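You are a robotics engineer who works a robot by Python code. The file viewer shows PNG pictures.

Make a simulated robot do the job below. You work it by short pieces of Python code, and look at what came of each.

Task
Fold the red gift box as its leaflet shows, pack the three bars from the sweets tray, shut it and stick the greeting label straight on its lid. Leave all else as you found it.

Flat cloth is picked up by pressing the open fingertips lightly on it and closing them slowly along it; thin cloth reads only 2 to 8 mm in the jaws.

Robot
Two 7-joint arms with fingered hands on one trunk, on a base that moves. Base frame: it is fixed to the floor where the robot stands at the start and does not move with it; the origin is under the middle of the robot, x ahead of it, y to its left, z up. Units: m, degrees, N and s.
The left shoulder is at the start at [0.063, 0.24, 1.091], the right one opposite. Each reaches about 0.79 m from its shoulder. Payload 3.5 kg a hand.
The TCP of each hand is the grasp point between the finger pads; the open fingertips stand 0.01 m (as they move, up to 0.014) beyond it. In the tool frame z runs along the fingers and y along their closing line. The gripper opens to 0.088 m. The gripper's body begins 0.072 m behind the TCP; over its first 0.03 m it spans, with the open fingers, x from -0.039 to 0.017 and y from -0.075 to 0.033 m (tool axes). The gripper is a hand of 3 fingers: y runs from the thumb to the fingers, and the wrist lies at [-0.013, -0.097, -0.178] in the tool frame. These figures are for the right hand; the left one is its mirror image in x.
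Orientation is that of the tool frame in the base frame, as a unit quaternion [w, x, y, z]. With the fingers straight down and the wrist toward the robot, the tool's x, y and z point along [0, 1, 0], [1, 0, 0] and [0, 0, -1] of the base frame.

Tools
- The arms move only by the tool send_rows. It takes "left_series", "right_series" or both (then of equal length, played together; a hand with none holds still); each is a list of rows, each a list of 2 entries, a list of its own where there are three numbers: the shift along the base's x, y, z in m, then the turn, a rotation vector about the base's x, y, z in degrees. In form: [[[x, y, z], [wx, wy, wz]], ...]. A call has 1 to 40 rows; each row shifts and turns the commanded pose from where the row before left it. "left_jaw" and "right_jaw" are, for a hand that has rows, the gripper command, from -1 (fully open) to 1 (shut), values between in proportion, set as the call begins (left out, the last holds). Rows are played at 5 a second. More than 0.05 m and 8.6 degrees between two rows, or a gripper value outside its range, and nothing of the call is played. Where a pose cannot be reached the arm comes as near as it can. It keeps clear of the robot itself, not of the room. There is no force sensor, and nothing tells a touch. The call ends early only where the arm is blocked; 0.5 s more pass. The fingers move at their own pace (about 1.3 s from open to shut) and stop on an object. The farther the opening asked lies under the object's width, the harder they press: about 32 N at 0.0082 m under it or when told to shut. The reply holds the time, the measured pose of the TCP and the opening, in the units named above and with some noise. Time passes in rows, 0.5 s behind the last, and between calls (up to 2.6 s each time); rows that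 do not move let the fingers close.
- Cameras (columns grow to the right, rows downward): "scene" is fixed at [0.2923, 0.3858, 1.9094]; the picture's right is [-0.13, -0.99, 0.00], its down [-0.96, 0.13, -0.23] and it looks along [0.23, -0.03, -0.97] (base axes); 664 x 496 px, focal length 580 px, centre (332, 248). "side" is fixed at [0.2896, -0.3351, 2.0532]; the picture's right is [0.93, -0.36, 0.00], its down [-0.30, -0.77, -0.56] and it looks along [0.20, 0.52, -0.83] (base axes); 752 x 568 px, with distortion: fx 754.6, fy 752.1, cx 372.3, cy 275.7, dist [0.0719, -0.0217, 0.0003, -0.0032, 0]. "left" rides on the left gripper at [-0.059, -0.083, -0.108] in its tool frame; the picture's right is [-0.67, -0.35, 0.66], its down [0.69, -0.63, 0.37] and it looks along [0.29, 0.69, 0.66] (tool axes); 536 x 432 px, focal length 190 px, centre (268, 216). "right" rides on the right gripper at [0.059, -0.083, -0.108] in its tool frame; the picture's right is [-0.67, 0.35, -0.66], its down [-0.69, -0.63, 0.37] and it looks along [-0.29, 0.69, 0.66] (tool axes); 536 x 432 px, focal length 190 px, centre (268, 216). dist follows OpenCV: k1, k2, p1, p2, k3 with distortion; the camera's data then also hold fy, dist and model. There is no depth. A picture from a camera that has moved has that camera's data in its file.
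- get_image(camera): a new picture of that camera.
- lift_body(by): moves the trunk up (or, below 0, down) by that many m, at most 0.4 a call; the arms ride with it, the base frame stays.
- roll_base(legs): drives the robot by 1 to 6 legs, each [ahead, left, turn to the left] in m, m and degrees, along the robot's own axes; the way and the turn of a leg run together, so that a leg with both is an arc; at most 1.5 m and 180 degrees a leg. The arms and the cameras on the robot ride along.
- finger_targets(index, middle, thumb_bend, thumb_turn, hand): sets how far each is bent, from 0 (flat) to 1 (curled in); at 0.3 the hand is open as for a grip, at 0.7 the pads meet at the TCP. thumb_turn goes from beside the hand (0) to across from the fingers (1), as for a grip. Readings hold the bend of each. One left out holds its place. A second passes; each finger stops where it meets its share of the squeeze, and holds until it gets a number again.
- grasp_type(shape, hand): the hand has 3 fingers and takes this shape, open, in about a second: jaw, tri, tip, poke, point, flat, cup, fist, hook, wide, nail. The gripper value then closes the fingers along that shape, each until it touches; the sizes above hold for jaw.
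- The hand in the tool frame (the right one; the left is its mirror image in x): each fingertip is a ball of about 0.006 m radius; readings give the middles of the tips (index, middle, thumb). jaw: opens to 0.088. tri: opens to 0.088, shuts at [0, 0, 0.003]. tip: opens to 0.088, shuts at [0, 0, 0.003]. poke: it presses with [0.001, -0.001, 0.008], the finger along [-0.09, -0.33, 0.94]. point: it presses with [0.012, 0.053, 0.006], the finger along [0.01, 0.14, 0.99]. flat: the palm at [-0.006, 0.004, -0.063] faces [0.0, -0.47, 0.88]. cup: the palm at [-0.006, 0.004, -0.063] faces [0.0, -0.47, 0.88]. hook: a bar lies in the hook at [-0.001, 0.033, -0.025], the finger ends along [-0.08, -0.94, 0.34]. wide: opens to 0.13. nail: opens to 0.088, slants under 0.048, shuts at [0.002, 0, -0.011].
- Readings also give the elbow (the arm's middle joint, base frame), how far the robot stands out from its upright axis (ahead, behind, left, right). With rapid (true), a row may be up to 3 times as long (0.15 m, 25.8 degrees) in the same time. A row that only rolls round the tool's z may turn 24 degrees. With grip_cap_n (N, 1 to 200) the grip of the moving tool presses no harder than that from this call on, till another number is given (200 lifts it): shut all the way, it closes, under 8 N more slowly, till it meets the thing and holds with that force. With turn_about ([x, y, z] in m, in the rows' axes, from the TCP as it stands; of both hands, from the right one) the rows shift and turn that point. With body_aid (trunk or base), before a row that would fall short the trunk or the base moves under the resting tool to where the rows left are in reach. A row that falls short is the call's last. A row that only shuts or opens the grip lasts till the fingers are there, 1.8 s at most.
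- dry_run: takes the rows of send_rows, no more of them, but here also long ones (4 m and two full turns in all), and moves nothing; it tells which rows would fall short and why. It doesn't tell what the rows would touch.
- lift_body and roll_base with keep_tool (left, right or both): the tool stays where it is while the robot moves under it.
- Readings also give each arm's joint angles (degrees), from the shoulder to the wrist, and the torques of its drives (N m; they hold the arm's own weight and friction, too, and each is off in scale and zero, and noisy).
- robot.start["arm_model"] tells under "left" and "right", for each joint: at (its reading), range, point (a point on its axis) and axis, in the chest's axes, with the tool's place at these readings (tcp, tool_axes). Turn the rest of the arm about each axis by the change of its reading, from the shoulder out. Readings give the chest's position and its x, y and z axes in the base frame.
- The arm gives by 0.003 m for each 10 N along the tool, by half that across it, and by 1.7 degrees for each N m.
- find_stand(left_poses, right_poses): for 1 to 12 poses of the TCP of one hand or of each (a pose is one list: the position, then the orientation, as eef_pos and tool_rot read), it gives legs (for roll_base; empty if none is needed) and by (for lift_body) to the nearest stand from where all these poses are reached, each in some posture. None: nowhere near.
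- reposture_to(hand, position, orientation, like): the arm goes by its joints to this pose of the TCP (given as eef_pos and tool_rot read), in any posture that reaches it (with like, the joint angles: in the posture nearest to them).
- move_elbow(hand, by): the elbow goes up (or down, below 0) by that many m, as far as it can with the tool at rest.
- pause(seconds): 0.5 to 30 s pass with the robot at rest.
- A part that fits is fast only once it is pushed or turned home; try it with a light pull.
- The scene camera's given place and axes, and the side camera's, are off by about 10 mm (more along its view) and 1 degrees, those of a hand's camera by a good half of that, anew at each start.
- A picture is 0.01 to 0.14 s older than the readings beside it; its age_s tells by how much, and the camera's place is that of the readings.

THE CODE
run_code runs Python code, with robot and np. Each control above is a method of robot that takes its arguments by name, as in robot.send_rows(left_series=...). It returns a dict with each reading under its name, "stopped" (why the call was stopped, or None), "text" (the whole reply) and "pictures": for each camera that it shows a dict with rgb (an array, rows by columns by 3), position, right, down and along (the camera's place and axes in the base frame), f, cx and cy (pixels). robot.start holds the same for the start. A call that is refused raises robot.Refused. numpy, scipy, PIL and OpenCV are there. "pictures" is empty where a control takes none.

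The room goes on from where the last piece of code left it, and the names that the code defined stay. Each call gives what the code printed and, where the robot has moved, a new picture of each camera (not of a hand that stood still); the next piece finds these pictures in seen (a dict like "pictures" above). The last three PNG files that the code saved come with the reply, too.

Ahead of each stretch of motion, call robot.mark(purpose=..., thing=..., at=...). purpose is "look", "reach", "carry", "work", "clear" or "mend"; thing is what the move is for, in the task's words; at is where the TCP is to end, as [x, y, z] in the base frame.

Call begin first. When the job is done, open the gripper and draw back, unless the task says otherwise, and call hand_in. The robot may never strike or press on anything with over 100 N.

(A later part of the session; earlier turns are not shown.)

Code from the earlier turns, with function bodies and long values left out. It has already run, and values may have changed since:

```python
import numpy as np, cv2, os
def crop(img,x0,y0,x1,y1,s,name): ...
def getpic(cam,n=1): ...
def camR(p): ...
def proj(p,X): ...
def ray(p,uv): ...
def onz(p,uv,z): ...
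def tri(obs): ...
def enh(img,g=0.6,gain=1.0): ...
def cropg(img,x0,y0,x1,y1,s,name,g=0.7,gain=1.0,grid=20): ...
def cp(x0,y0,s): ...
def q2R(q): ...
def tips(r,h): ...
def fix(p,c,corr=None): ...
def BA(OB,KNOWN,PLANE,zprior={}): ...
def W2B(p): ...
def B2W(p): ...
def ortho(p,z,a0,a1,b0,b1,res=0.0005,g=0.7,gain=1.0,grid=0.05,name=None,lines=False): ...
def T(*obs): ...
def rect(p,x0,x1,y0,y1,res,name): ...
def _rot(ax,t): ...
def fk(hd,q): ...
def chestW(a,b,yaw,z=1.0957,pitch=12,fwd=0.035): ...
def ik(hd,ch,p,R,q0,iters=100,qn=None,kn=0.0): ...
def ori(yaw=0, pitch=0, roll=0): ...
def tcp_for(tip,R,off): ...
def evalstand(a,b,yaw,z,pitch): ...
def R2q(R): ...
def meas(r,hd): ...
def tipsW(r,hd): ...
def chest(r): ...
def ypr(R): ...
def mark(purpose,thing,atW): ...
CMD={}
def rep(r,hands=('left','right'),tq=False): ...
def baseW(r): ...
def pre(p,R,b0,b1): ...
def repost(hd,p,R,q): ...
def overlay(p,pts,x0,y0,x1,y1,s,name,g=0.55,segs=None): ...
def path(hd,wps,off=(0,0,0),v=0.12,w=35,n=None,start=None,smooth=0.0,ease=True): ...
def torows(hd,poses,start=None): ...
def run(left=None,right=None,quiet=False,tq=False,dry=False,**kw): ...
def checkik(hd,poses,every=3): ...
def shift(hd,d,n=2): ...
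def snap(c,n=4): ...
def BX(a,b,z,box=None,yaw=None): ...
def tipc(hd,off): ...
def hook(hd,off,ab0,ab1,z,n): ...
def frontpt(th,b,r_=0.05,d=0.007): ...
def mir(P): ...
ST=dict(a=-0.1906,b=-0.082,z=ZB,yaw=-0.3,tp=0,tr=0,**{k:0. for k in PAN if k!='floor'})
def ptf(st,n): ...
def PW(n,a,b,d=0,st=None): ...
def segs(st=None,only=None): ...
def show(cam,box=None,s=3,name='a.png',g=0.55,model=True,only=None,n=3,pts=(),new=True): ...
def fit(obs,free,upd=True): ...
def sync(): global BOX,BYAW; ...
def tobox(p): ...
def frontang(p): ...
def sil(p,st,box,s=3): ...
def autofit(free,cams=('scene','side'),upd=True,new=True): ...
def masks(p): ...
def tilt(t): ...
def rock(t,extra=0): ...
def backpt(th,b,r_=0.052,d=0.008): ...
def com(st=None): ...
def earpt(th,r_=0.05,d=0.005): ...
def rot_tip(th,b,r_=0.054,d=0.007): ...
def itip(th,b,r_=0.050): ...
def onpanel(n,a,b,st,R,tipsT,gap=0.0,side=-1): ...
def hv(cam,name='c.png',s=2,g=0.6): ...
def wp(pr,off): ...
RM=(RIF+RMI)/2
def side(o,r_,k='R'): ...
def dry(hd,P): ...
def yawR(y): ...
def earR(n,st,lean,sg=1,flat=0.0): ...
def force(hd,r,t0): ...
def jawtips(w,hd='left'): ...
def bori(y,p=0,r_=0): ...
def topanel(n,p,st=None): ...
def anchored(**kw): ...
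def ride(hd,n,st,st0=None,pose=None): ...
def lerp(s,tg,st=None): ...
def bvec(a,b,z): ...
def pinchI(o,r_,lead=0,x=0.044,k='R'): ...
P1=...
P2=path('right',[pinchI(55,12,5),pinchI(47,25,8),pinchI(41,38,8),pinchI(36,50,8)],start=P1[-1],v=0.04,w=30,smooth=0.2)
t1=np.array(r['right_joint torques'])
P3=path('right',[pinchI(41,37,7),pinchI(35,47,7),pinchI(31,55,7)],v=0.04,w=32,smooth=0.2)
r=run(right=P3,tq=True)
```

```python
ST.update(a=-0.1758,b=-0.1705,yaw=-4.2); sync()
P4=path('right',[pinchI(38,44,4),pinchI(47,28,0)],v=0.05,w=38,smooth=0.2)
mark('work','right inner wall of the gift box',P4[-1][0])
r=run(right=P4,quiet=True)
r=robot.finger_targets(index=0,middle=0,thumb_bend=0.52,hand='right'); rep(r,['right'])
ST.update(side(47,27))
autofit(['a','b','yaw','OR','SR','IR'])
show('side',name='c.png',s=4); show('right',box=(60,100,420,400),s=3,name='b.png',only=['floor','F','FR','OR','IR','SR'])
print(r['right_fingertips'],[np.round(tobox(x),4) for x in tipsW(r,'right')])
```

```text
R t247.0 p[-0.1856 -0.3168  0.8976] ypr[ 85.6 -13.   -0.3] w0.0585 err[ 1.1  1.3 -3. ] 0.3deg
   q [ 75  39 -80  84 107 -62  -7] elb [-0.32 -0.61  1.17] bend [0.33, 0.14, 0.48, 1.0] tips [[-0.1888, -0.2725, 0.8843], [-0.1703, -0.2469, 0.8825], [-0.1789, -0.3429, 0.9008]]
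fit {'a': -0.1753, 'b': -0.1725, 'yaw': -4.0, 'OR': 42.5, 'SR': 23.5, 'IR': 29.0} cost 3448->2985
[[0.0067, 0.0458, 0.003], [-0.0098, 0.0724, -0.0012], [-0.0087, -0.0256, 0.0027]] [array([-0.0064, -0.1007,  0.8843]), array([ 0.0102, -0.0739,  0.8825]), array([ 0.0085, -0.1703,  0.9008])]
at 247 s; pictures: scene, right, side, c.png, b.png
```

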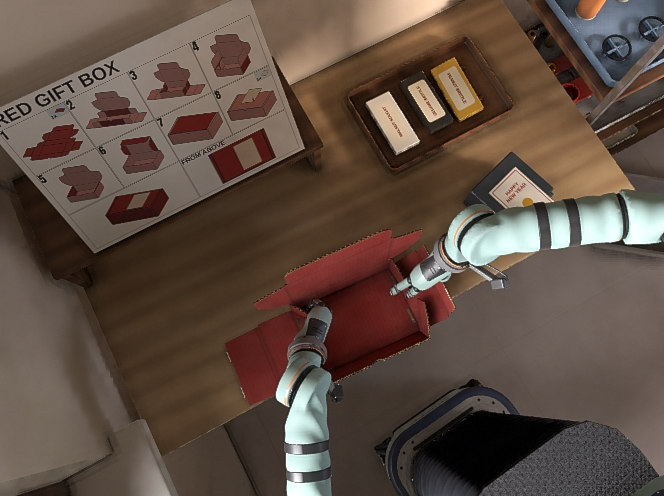

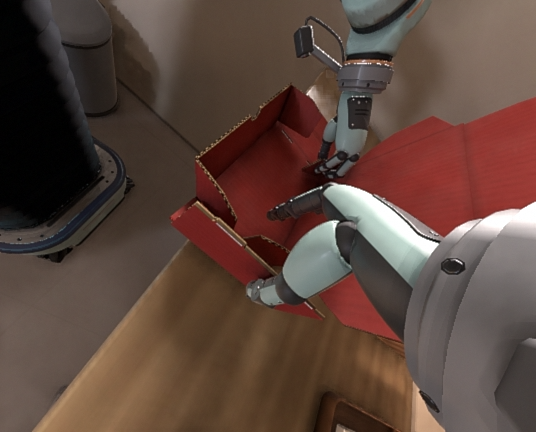

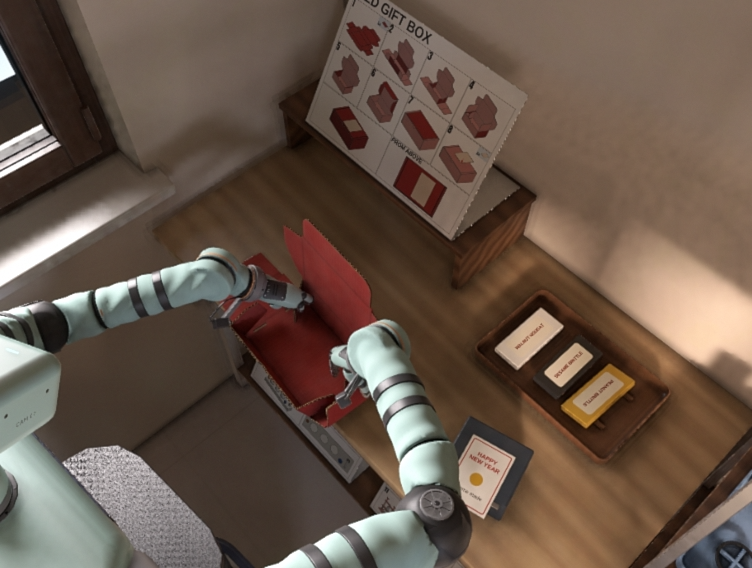

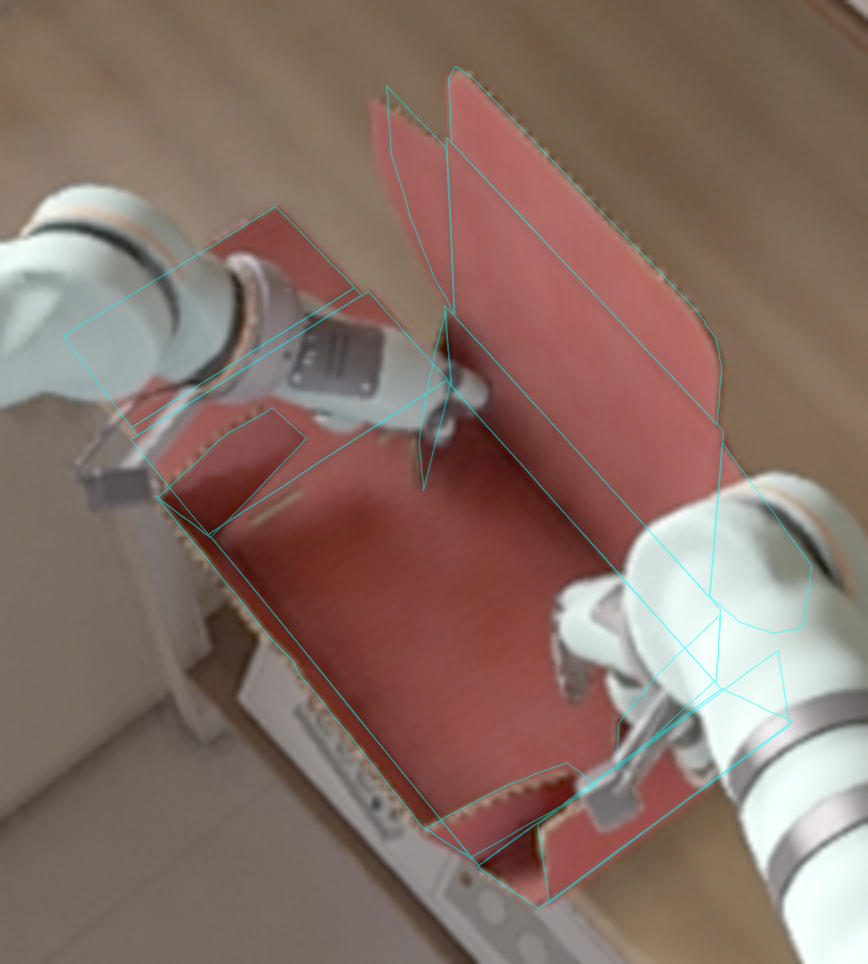

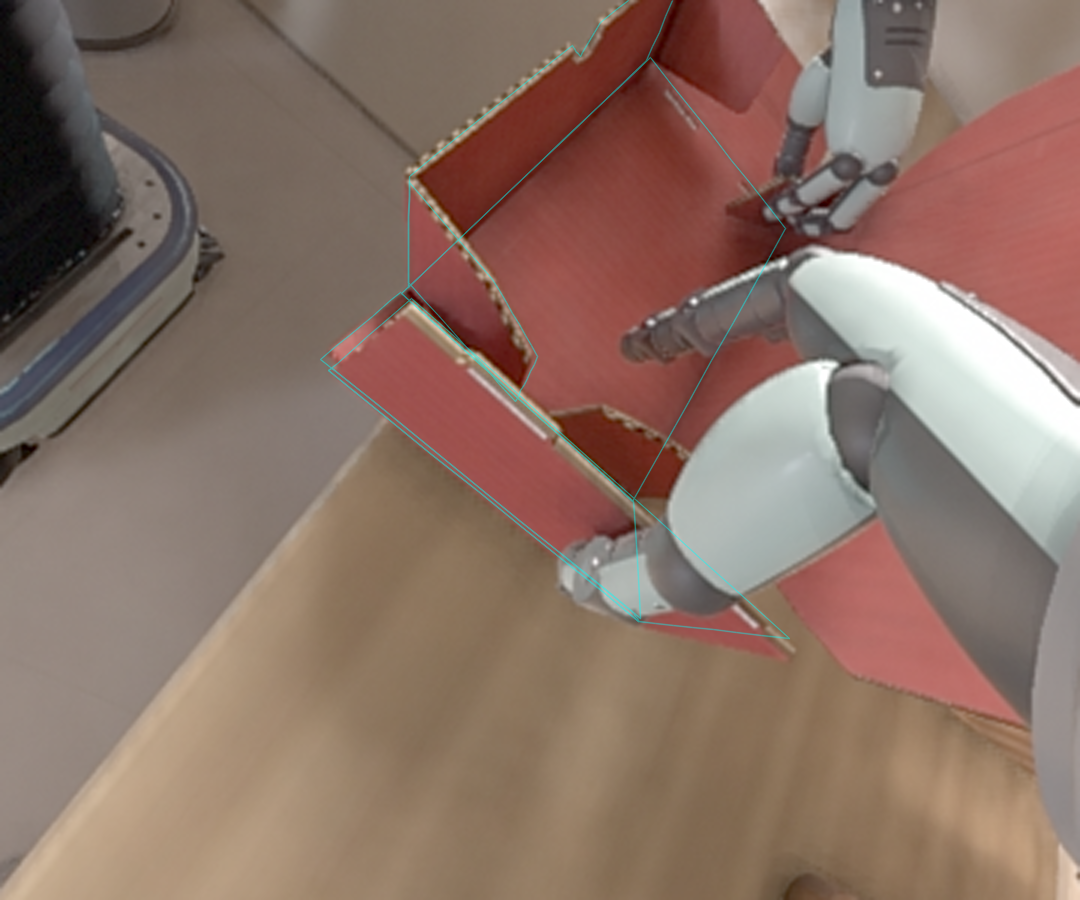

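```python
w=[(BX(0,-0.085,0.935),bori(90,4)),(BX(0,-0.155,0.945),bori(89,17)),(BX(0,-0.192,0.932),bori(88,21)),(BX(0,-0.190,0.908),bori(88,21))]
P1=path('right',w,off=RM,v=0.11,w=35,smooth=0.18); print(len(P1)); checkik('right',P1)
mark('reach','right inner wall of the gift box',P1[-1][0])
r=run(right=P1)
ST.update(side(42,25))
autofit(['a','b','yaw','OR','SR','IR'])
show('side',name='c.png',s=4); show('right',box=(100,60,420,360),s=3,name='b.png',only=['floor','F','FR','OR','IR','SR'])
print(r['right_fingertips'],[np.round(topanel('IR',x),4) for x in tipsW(r,'right')])
```

```text
11
right ik err 0.0000 margin 27 [ 39.  55. -51.  86. 137. -53. -63.] end [ 38.  54. -51.  84. 137. -53. -65.] elbow [-0.43 -0.74  1.08]
R t249.7 p[-0.1969 -0.4353  0.858 ] ypr[83.8 21.1  0.1] w0.0938 err[-0.8 -1.  -2.5] 0.2deg
   q [ 38  54 -50  85 137 -53 -65] elb [-0.44 -0.73  1.07] bend [0.0, 0.0, 0.56, 1.0] tips [[-0.1987, -0.3677, 0.9038], [-0.1796, -0.3598, 0.9047], [-0.1922, -0.4595, 0.8471]]
fit {'a': -0.1753, 'b': -0.1735, 'yaw': -4.0, 'OR': 41.5, 'SR': 21.0, 'IR': 33.0} cost 3132->3083
[[0.0092, 0.079, -0.0186], [-0.0089, 0.0886, -0.016], [-0.0073, -0.0259, 0.0017]] [array([-0.0096, -0.231 , -0.0374]), array([ 0.0089, -0.2329, -0.0283]), array([ 0.0034, -0.1659, -0.1227])]
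at 250 s; pictures: scene, right, side, c.png, b.png
```

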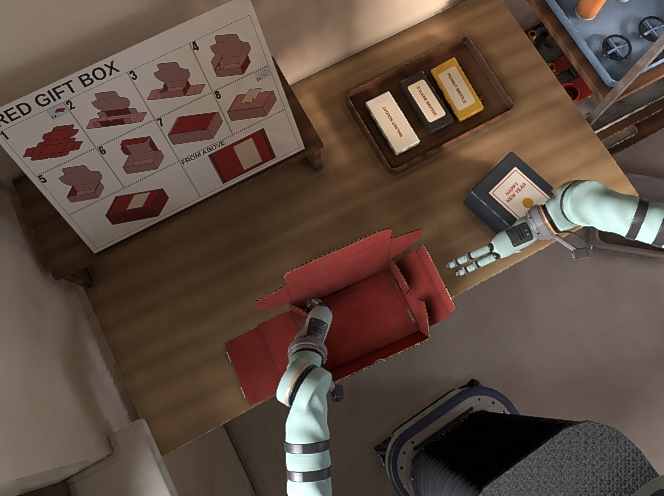

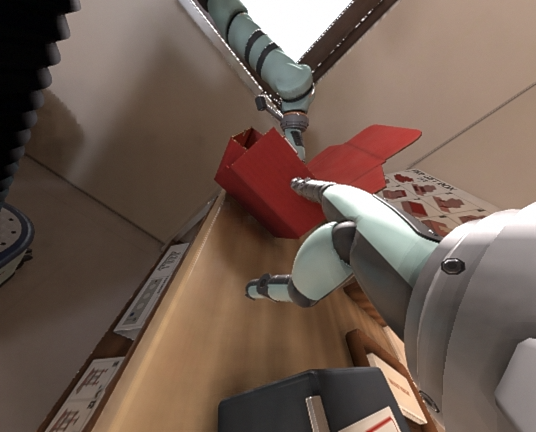

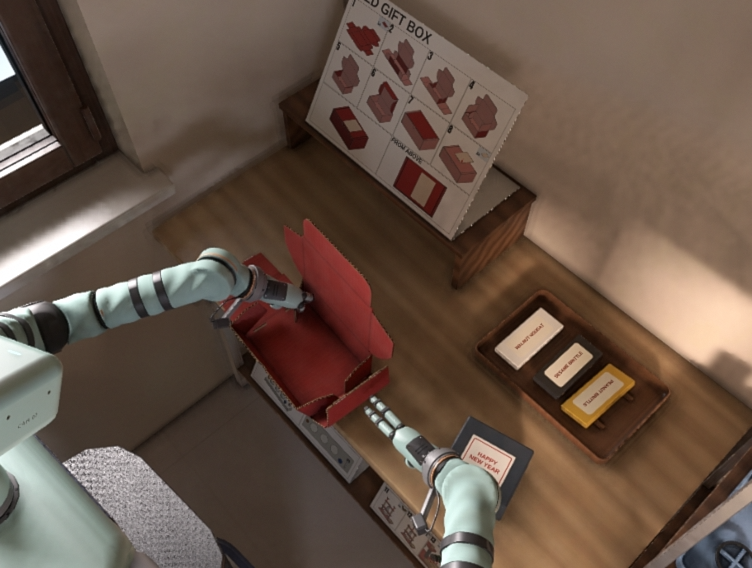

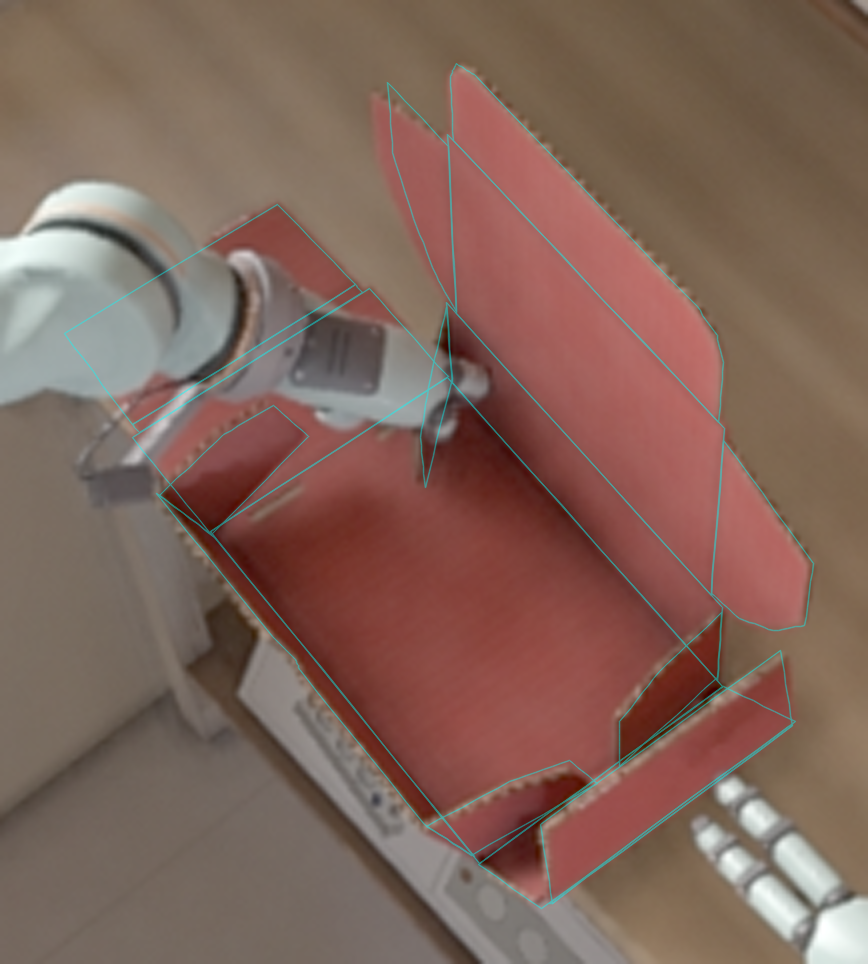

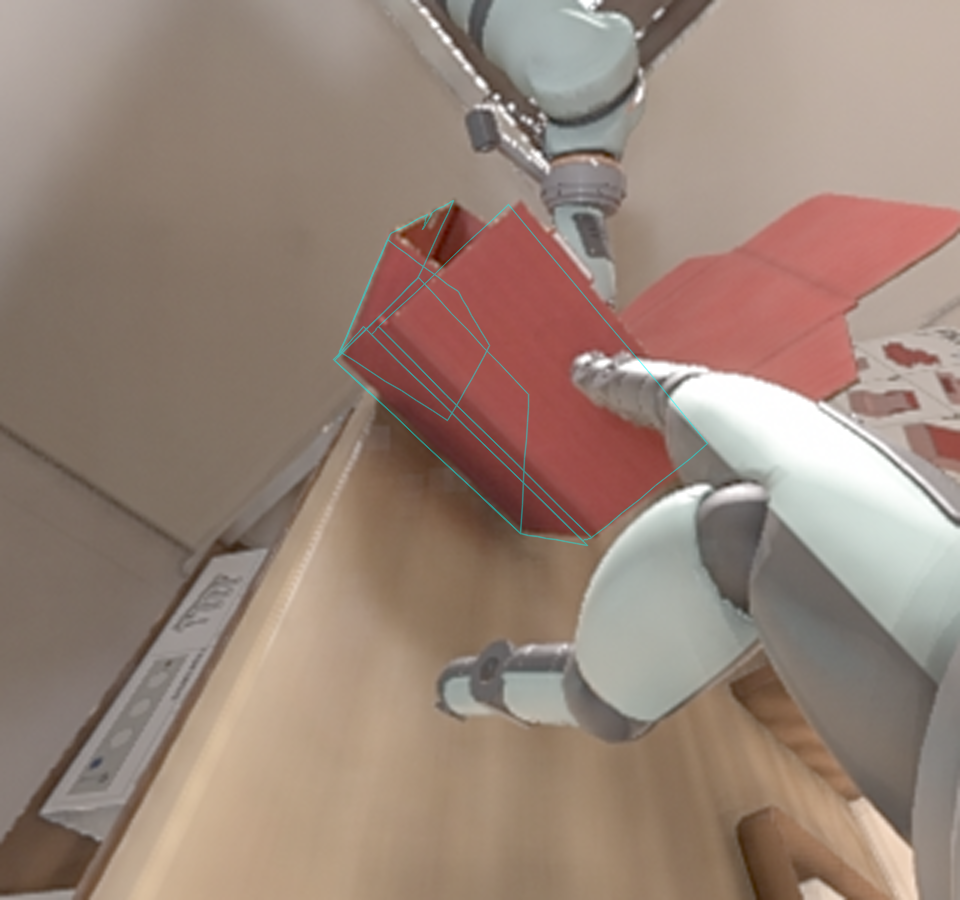

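```python
TH=np.array([-0.0073,-0.0259,0.0017])
def thumbpose(b,z,p_,a=0.0,k='R'):
    R=bori(90 if k=='R' else -90,p_); th=TH*[0,1,1]; return BX(a,b,0.802+z)-R@th,R
RT2n=[np.array([0.0092,0.079,-0.0186]),np.array([-0.0089,0.0886,-0.016])]
w=[onpanel('IR',0,-0.183-0.054,side(o,r_),bori(90,p_),RT2n,0.0) for o,r_,p_ in [(42,27,22),(55,27,25),(70,28,28),(81,29,30)]]
w=[(p+[0,0,0.002],R) for p,R in w]
w+=[thumbpose(-0.133,0.056,31),thumbpose(-0.123,0.050,29)]
for p,R in w: print(np.round(tobox(p+R@RT2n[1]),3),np.round(tobox(p+R@TH),3))
print([np.round(tobox(PW('IR',0,-0.2495,0,dict(ST,**side(o,r_)))),3) for o,r_ in [(81,29),(84,31),(86,40),(88,48)]])
P2=path('right',w,v=0.06,smooth=0.12); print(len(P2)); checkik('right',P2)
mark('work','right inner wall of the gift box',P2[-1][0])
r=run(right=P2,tq=True)
ST.update(side(84,32)); ST.update(FR=88,BR=88)
autofit(['a','b','yaw','OR','IR','F'])
show('side',name='c.png',s=4); show('right',box=(100,60,420,360),s=3,name='b.png',only=['floor','F','FR','OR','IR','SR']); show('left',box=(200,0,460,140),s=4,name='a.png',only=['floor','F','FR','OR','IR','SR','BR'])
print(r['right_fingertips'],[np.round(topanel('IR',x),4) for x in tipsW(r,'right')])
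```

```text
[ 0.009 -0.163  0.911] [ 0.007 -0.263  0.851]
[ 0.009 -0.138  0.921] [ 0.007 -0.234  0.857]
[ 0.009 -0.104  0.925] [ 0.007 -0.196  0.856]
[ 0.009 -0.078  0.921] [ 0.007 -0.169  0.848]
[ 0.009 -0.044  0.932] [ 0.007 -0.133  0.858]
[ 0.009 -0.031  0.923] [ 0.007 -0.123  0.852]
[array([ 0.   , -0.067,  0.918]), array([-0.   , -0.058,  0.912]), array([ 0.   , -0.046,  0.891]), array([ 0.   , -0.041,  0.869])]
18
right ik err 0.0002 margin 27 [ 41.  50. -51.  82. 137. -54. -64.] end [ 47.  34. -55.  74. 131. -45. -64.] elbow [-0.39 -0.64  1.04]
R t253.7 p[-0.1833 -0.2751  0.8635] ypr[85.5 29.4 -0.2] w0.1175 err[-0.9 -0.7 -2.5] 0.6deg
   q [ 46  34 -54  75 130 -45 -65] elb [-0.39 -0.64  1.04] bend [0.0, 0.0, 0.16, 1.0] tips [[-0.1889, -0.2121, 0.934], [-0.1697, -0.2064, 0.9224], [-0.1732, -0.3079, 0.8443]]
   tq [7.84, 2.92, 3.64, 1.78, -0.1, 0.32, -0.04]
fit {'a': -0.1753, 'b': -0.171, 'yaw': -4.0, 'OR': 68.5, 'IR': 24.0, 'F': 73.2} cost 3404->2878
[[0.0102, 0.0889, -0.0309], [-0.0085, 0.0895, -0.0172], [-0.0126, -0.0373, 0.0011]] [array([-0.0107, -0.2862,  0.0393]), array([ 0.0081, -0.2807,  0.0517]), array([ 0.0118, -0.1588,  0.0122])]
at 254 s; pictures: scene, right, side, c.png, b.png, a.png
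```

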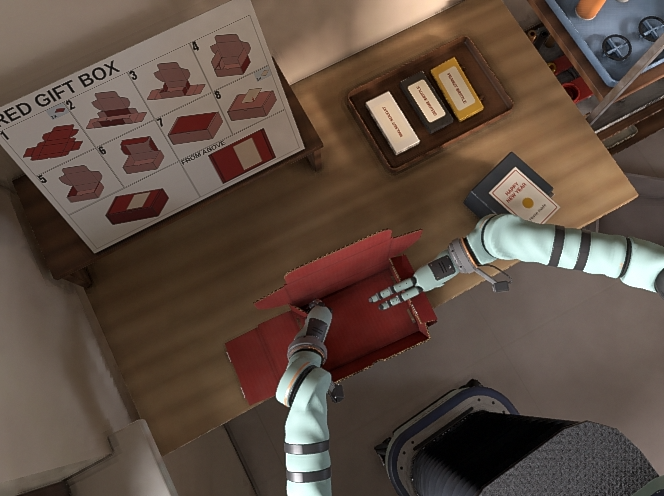

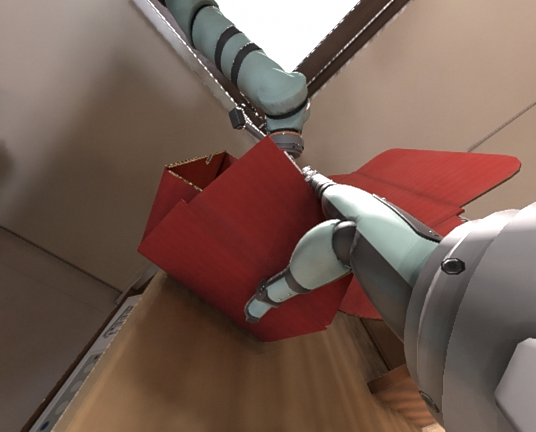

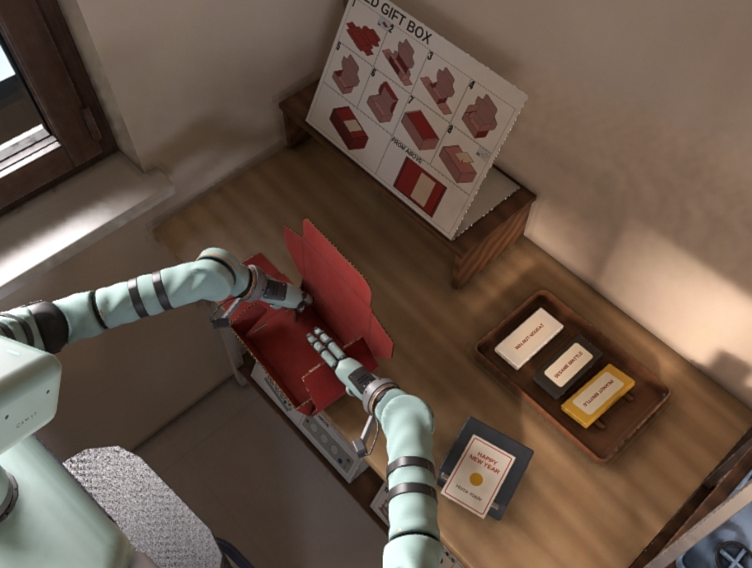

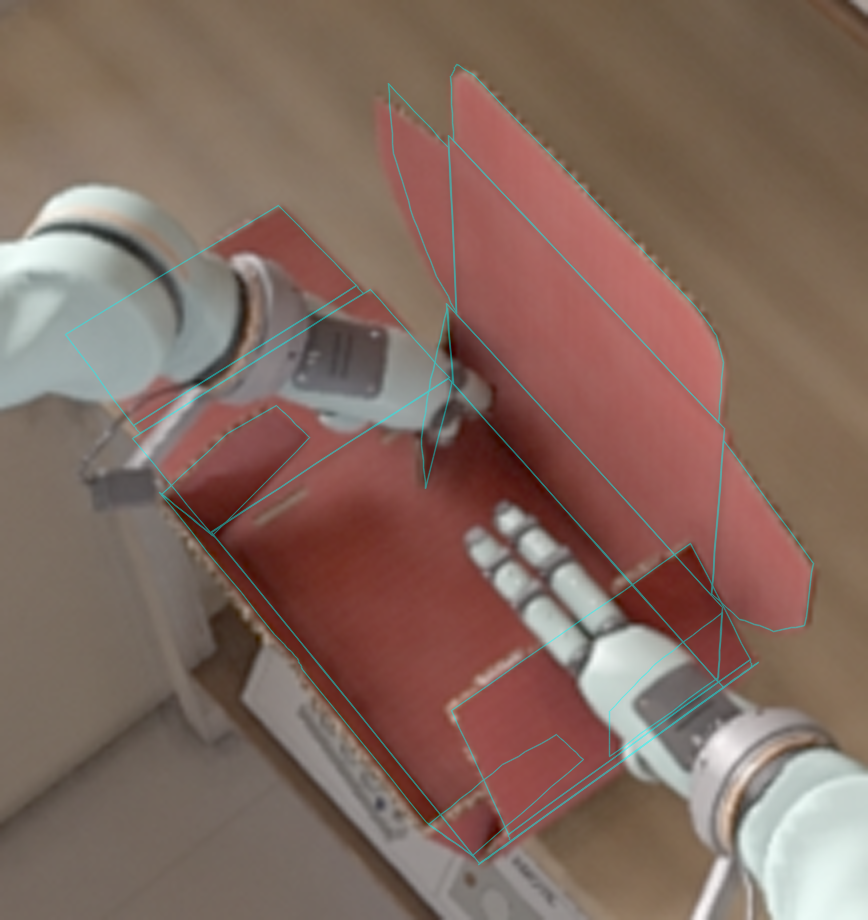

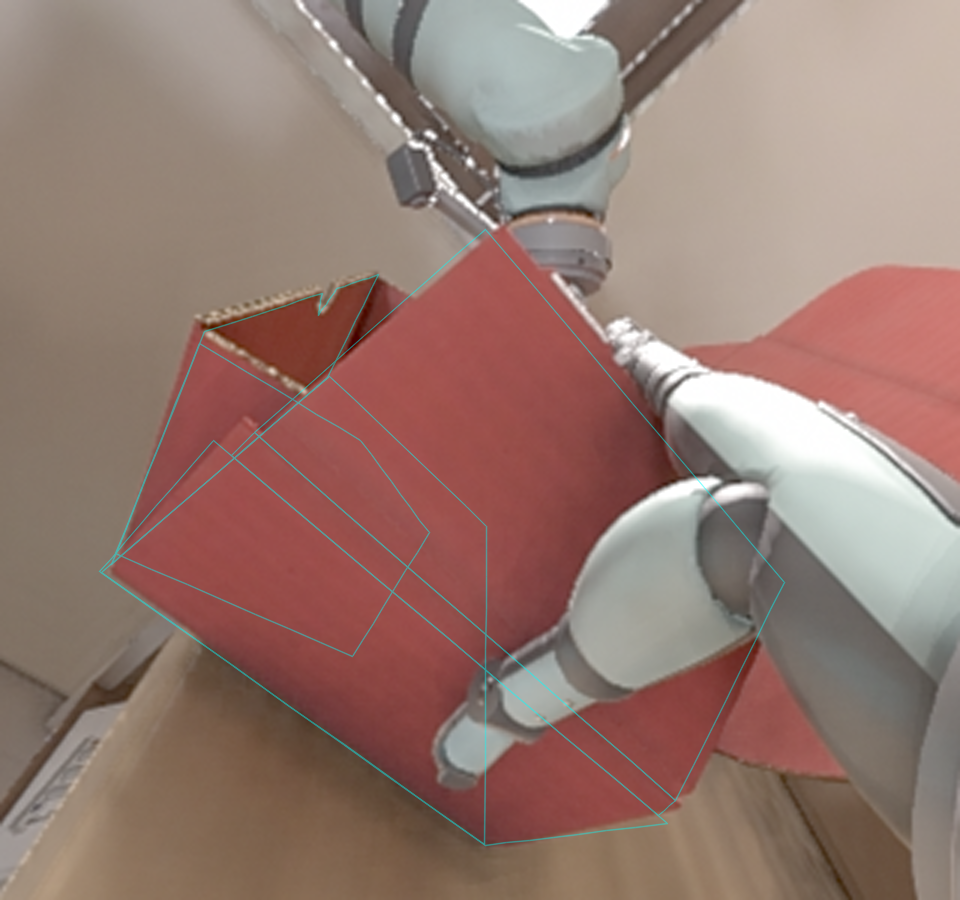

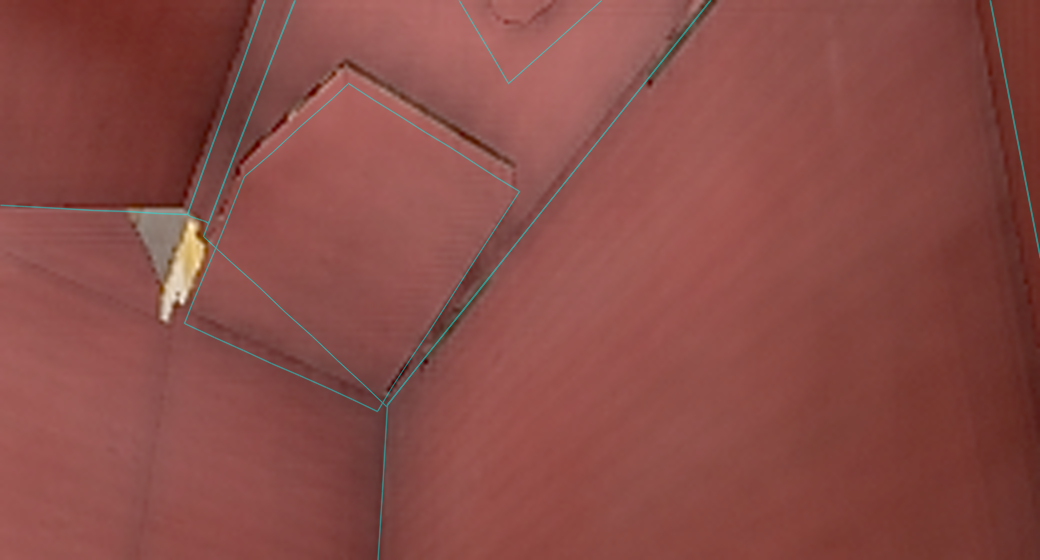

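```python
r=robot.finger_targets(thumb_bend=0.58,hand='right'); rep(r,['right'])
ST.update(side(82,29))
autofit(['a','b','yaw','OR','IR','F'])
show('side',name='c.png',s=4); show('right',box=(100,60,420,360),s=3,name='b.png',only=['floor','F','FR','OR','IR','SR'])
print(r['right_fingertips'],[np.round(tobox(x),4) for x in tipsW(r,'right')])
```

```text
R t255.0 p[-0.1835 -0.2739  0.8635] ypr[85.5 29.6 -0.3] w0.1001 err[-1.1  0.5 -2.5] 0.8deg
   q [ 46  34 -54  75 130 -45 -65] elb [-0.39 -0.64  1.04] bend [0.0, 0.0, 0.15, 1.0] tips [[-0.1883, -0.2121, 0.9242], [-0.1693, -0.2042, 0.924], [-0.164, -0.2971, 0.8503]]
fit {'a': -0.1776, 'b': -0.172, 'yaw': -4.9, 'OR': 80.0, 'IR': 18.5, 'F': 74.2} cost 3107->2548
[[0.0093, 0.0833, -0.0225], [-0.009, 0.0913, -0.0177], [-0.0212, -0.0253, 0.0009]] [array([-0.0072, -0.0408,  0.9242]), array([ 0.011 , -0.0314,  0.924 ]), array([ 0.0243, -0.1234,  0.8503])]
at 255 s; pictures: scene, right, side, c.png, b.png
```

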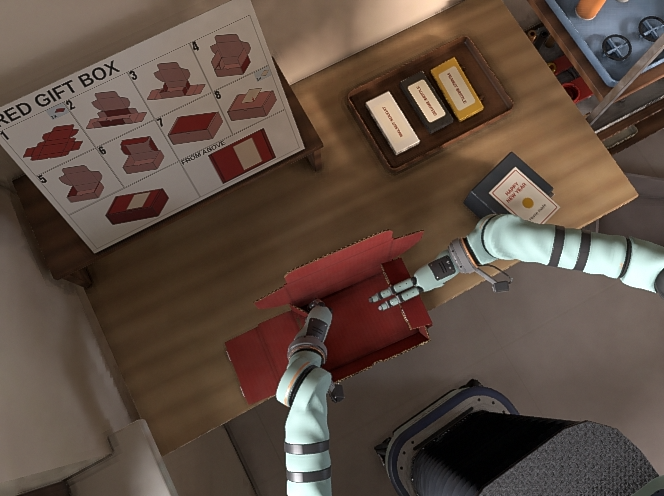

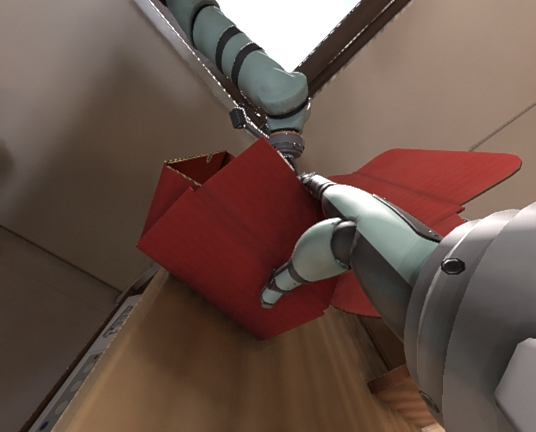

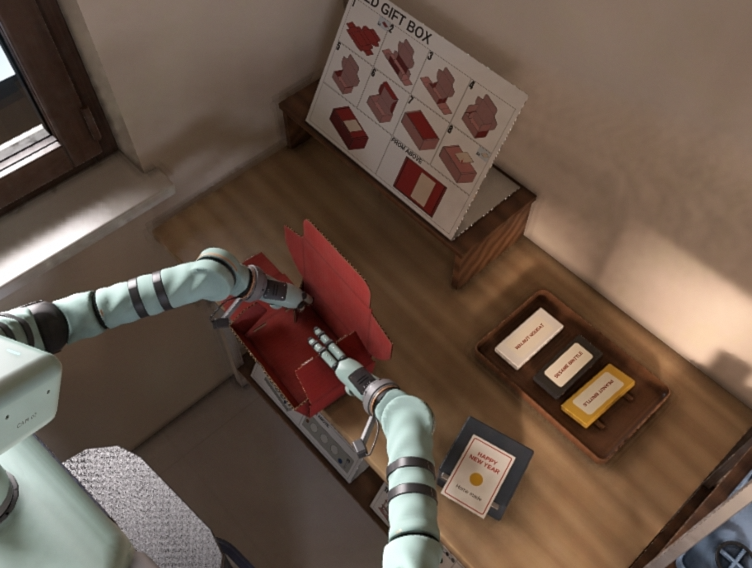

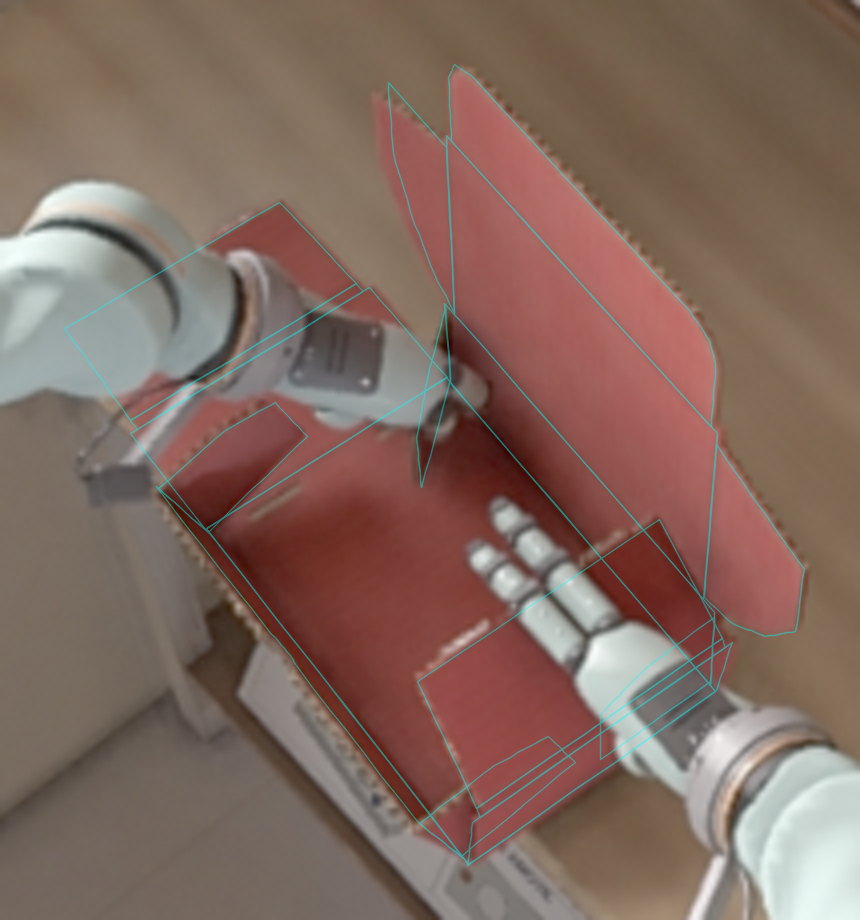

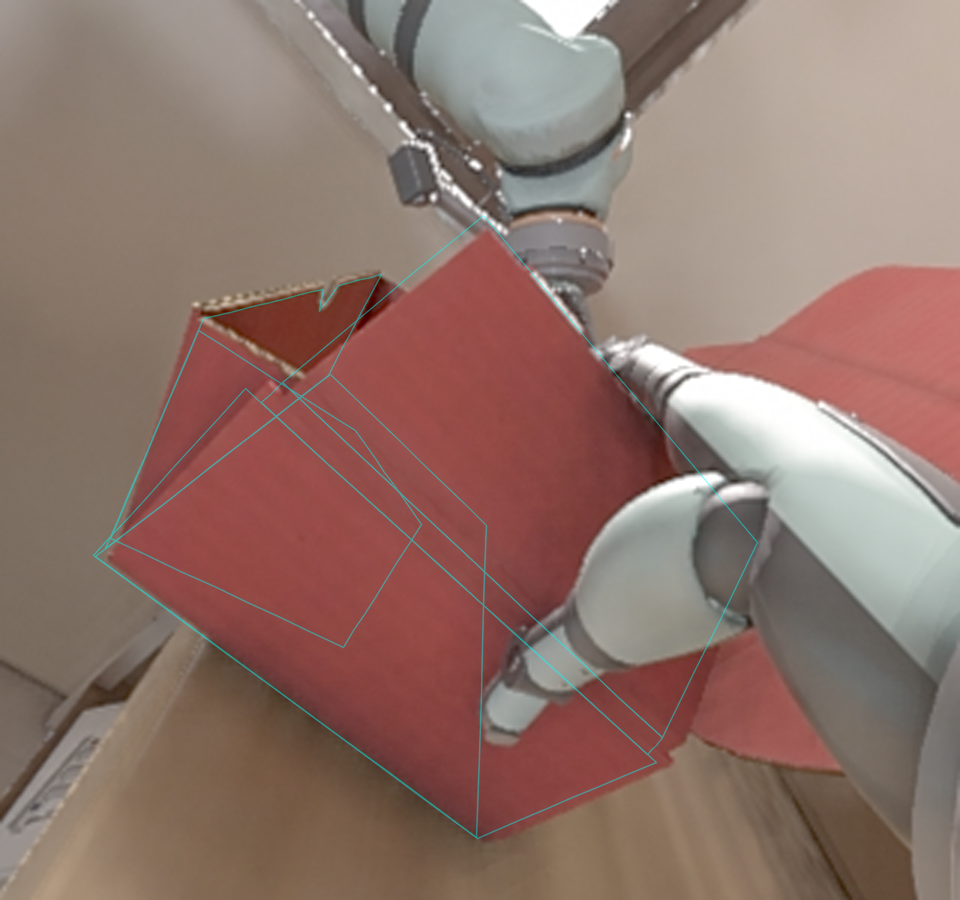

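```python
ST.update(a=-0.176,b=-0.1715,yaw=-4.6); sync()
P3=path('right',[thumbpose(-0.1205,0.043,17),thumbpose(-0.1195,0.038,8)],v=0.03,w=14,smooth=0.2); print(len(P3))
mark('work','right inner wall of the gift box',P3[-1][0])
r=run(right=P3,tq=True)
ST.update(side(85,42))
autofit(['a','b','yaw','OR','IR','F'])
show('side',name='c.png',s=4); show('right',box=(100,60,420,360),s=3,name='b.png',only=['floor','F','FR','OR','IR','SR']); show('left',box=(200,0,460,140),s=4,name='a.png',only=['floor','F','FR','OR','IR','SR','BR'])
print(r['right_fingertips'],[np.round(tobox(x),4) for x in tipsW(r,'right')])
```

```text
10
R t257.6 p[-0.1825 -0.265   0.8447] ypr[85.3  8.2 -0.3] w0.0859 err[ 1.   0.3 -0.6] 0.3deg
   q [ 64  34 -76  76 113 -39 -36] elb [-0.34 -0.61  1.11] bend [0.07, 0.01, 0.0, 1.0] tips [[-0.1863, -0.1924, 0.8709], [-0.1668, -0.1794, 0.8746], [-0.1619, -0.2853, 0.8426]]
   tq [8.11, 0.77, 3.8, 1.05, 0.18, 0.42, -0.03]
fit {'a': -0.178, 'b': -0.1685, 'yaw': -4.9, 'OR': 89.5, 'IR': 49.0, 'F': 74.7} cost 3103->2426
[[0.0096, 0.075, -0.0157], [-0.0088, 0.09, -0.0172], [-0.0222, -0.0187, -0.0005]] [array([-0.0062, -0.0245,  0.8709]), array([ 0.0121, -0.0099,  0.8746]), array([ 0.026 , -0.115 ,  0.8426])]
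at 258 s; pictures: scene, right, side, c.png, b.png, a.png
```

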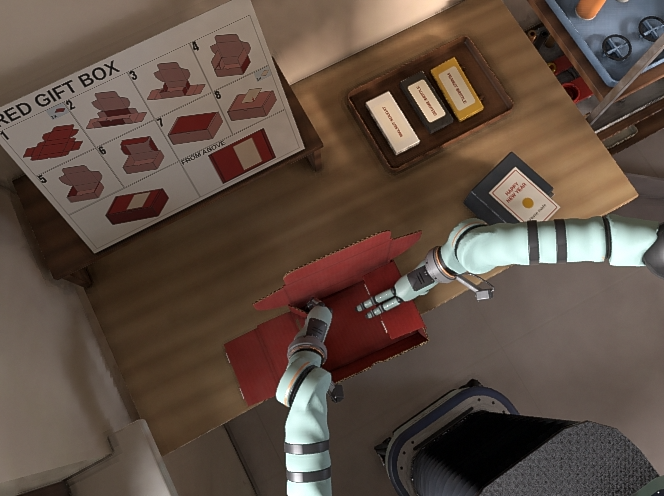

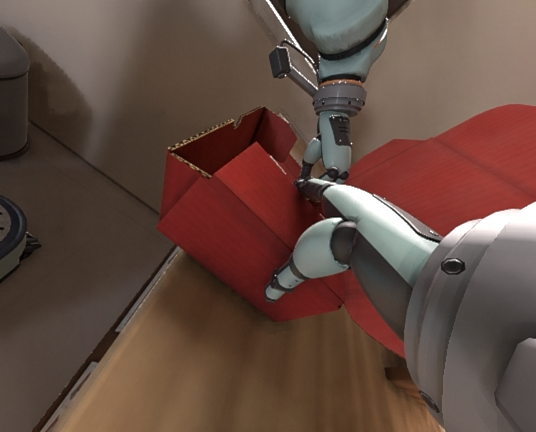

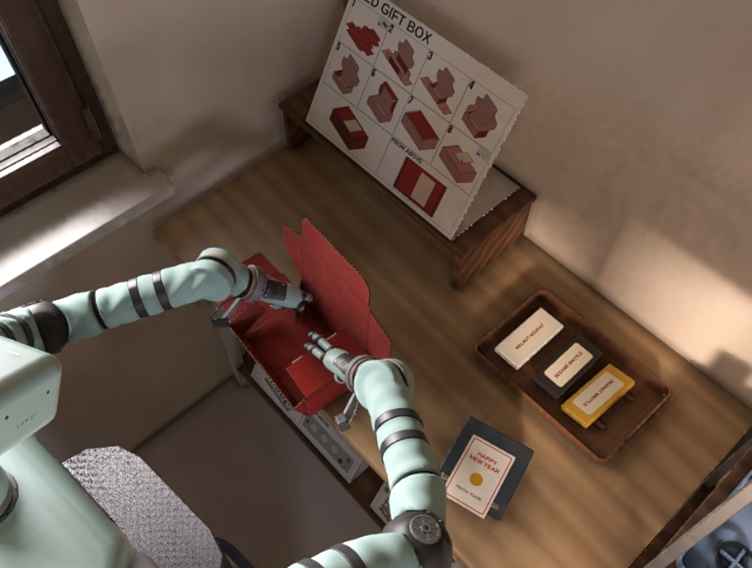

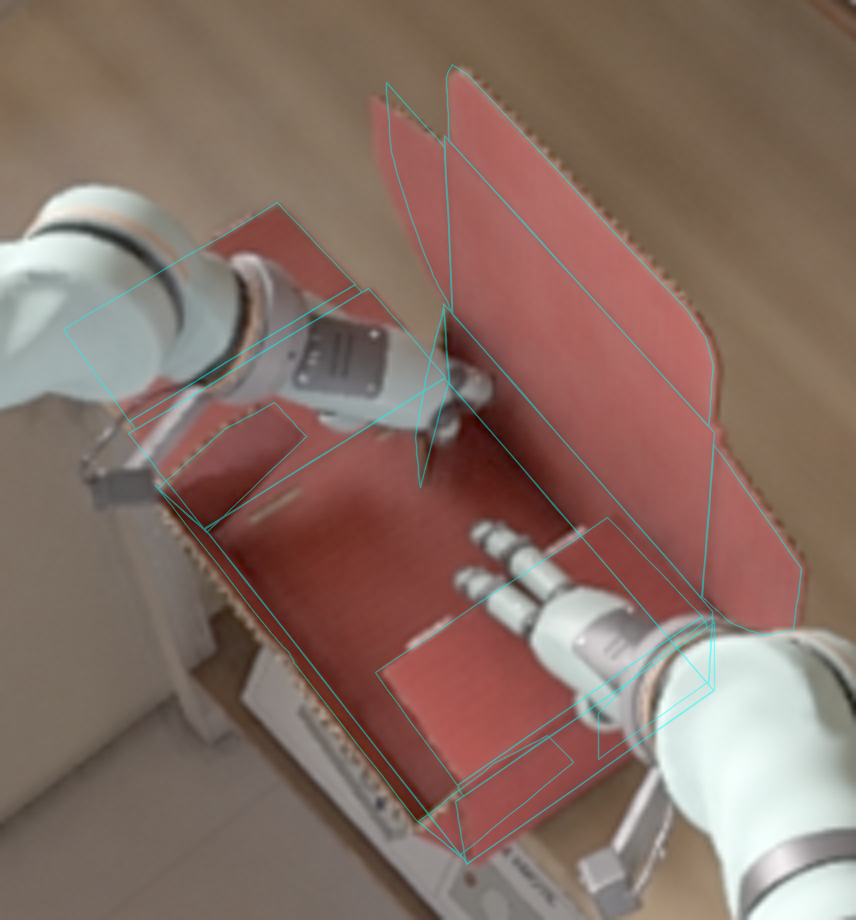

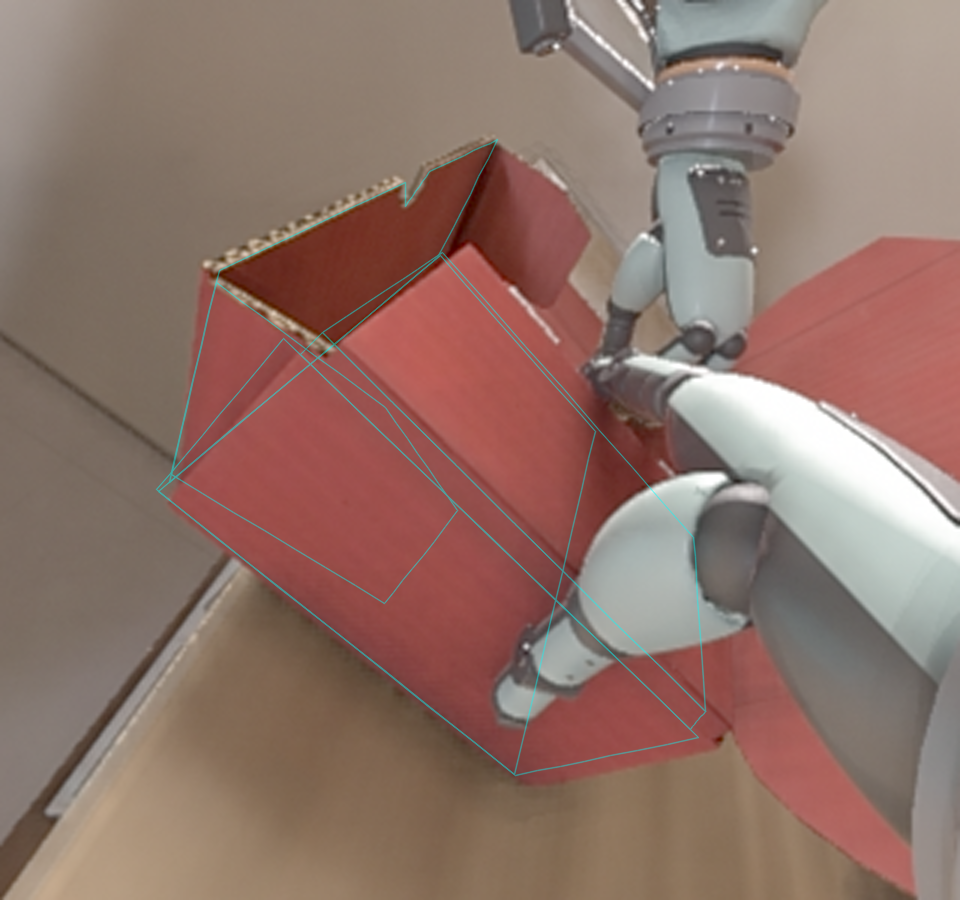

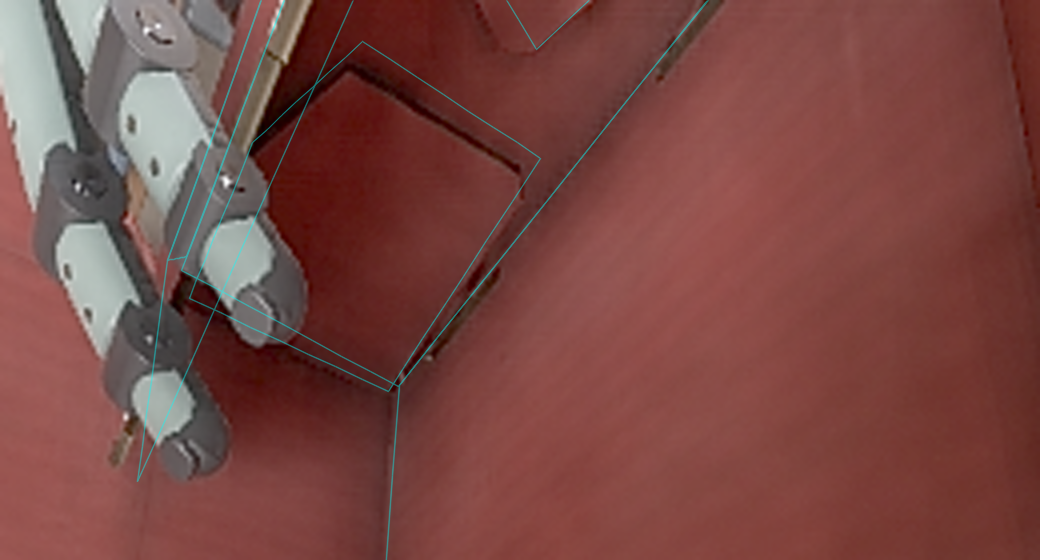

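```python
pW=BX(0.0,-0.1075,0.802+0.040); P4=path('right',[(pW,bori(90,0))],n=5)
mark('work','right inner wall of the gift box',pW)
r=run(right=P4+[P4[-1]]*3,right_jaw=1.0,grip_cap_n=7,tq=True)
ST.update(side(90,80))
autofit(['a','b','yaw','F'])
show('side',name='c.png',s=4); show('right',box=(100,60,420,360),s=3,name='b.png',only=['floor','F','FR','OR','IR','SR']); show('left',box=(200,0,460,140),s=4,name='a.png',only=['floor','F','FR','OR','IR','SR','BR'])
print(r['right_fingertips'],[np.round(tobox(x),4) for x in tipsW(r,'right')])
```

```text
R t259.4 p[-0.1863 -0.2705  0.8474] ypr[85.   2.1 -0.2] w0.0330 err[0.9 5.1 5.4] 2.1deg
   q [ 68  34 -81  77 110 -42 -26] elb [-0.33 -0.6   1.13] bend [0.17, 0.25, 0.09, 1.0] tips [[-0.1877, -0.2044, 0.8566], [-0.1721, -0.2148, 0.85], [-0.1819, -0.2879, 0.8412]]
   tq [3.02, 5.05, -4.62, -1.05, -1.33, -2.83, -0.04]
fit {'a': -0.1775, 'b': -0.1735, 'yaw': -7.6, 'F': 70.7} cost 4406->2258
[[0.0071, 0.066, -0.0069], [-0.0093, 0.0568, -0.0005], [-0.0059, -0.0172, 0.0056]] [array([-0.006 , -0.032 ,  0.8566]), array([ 0.0108, -0.0402,  0.85  ]), array([ 0.0108, -0.114 ,  0.8412])]
at 259 s; pictures: scene, right, side, c.png, b.png, a.png
```

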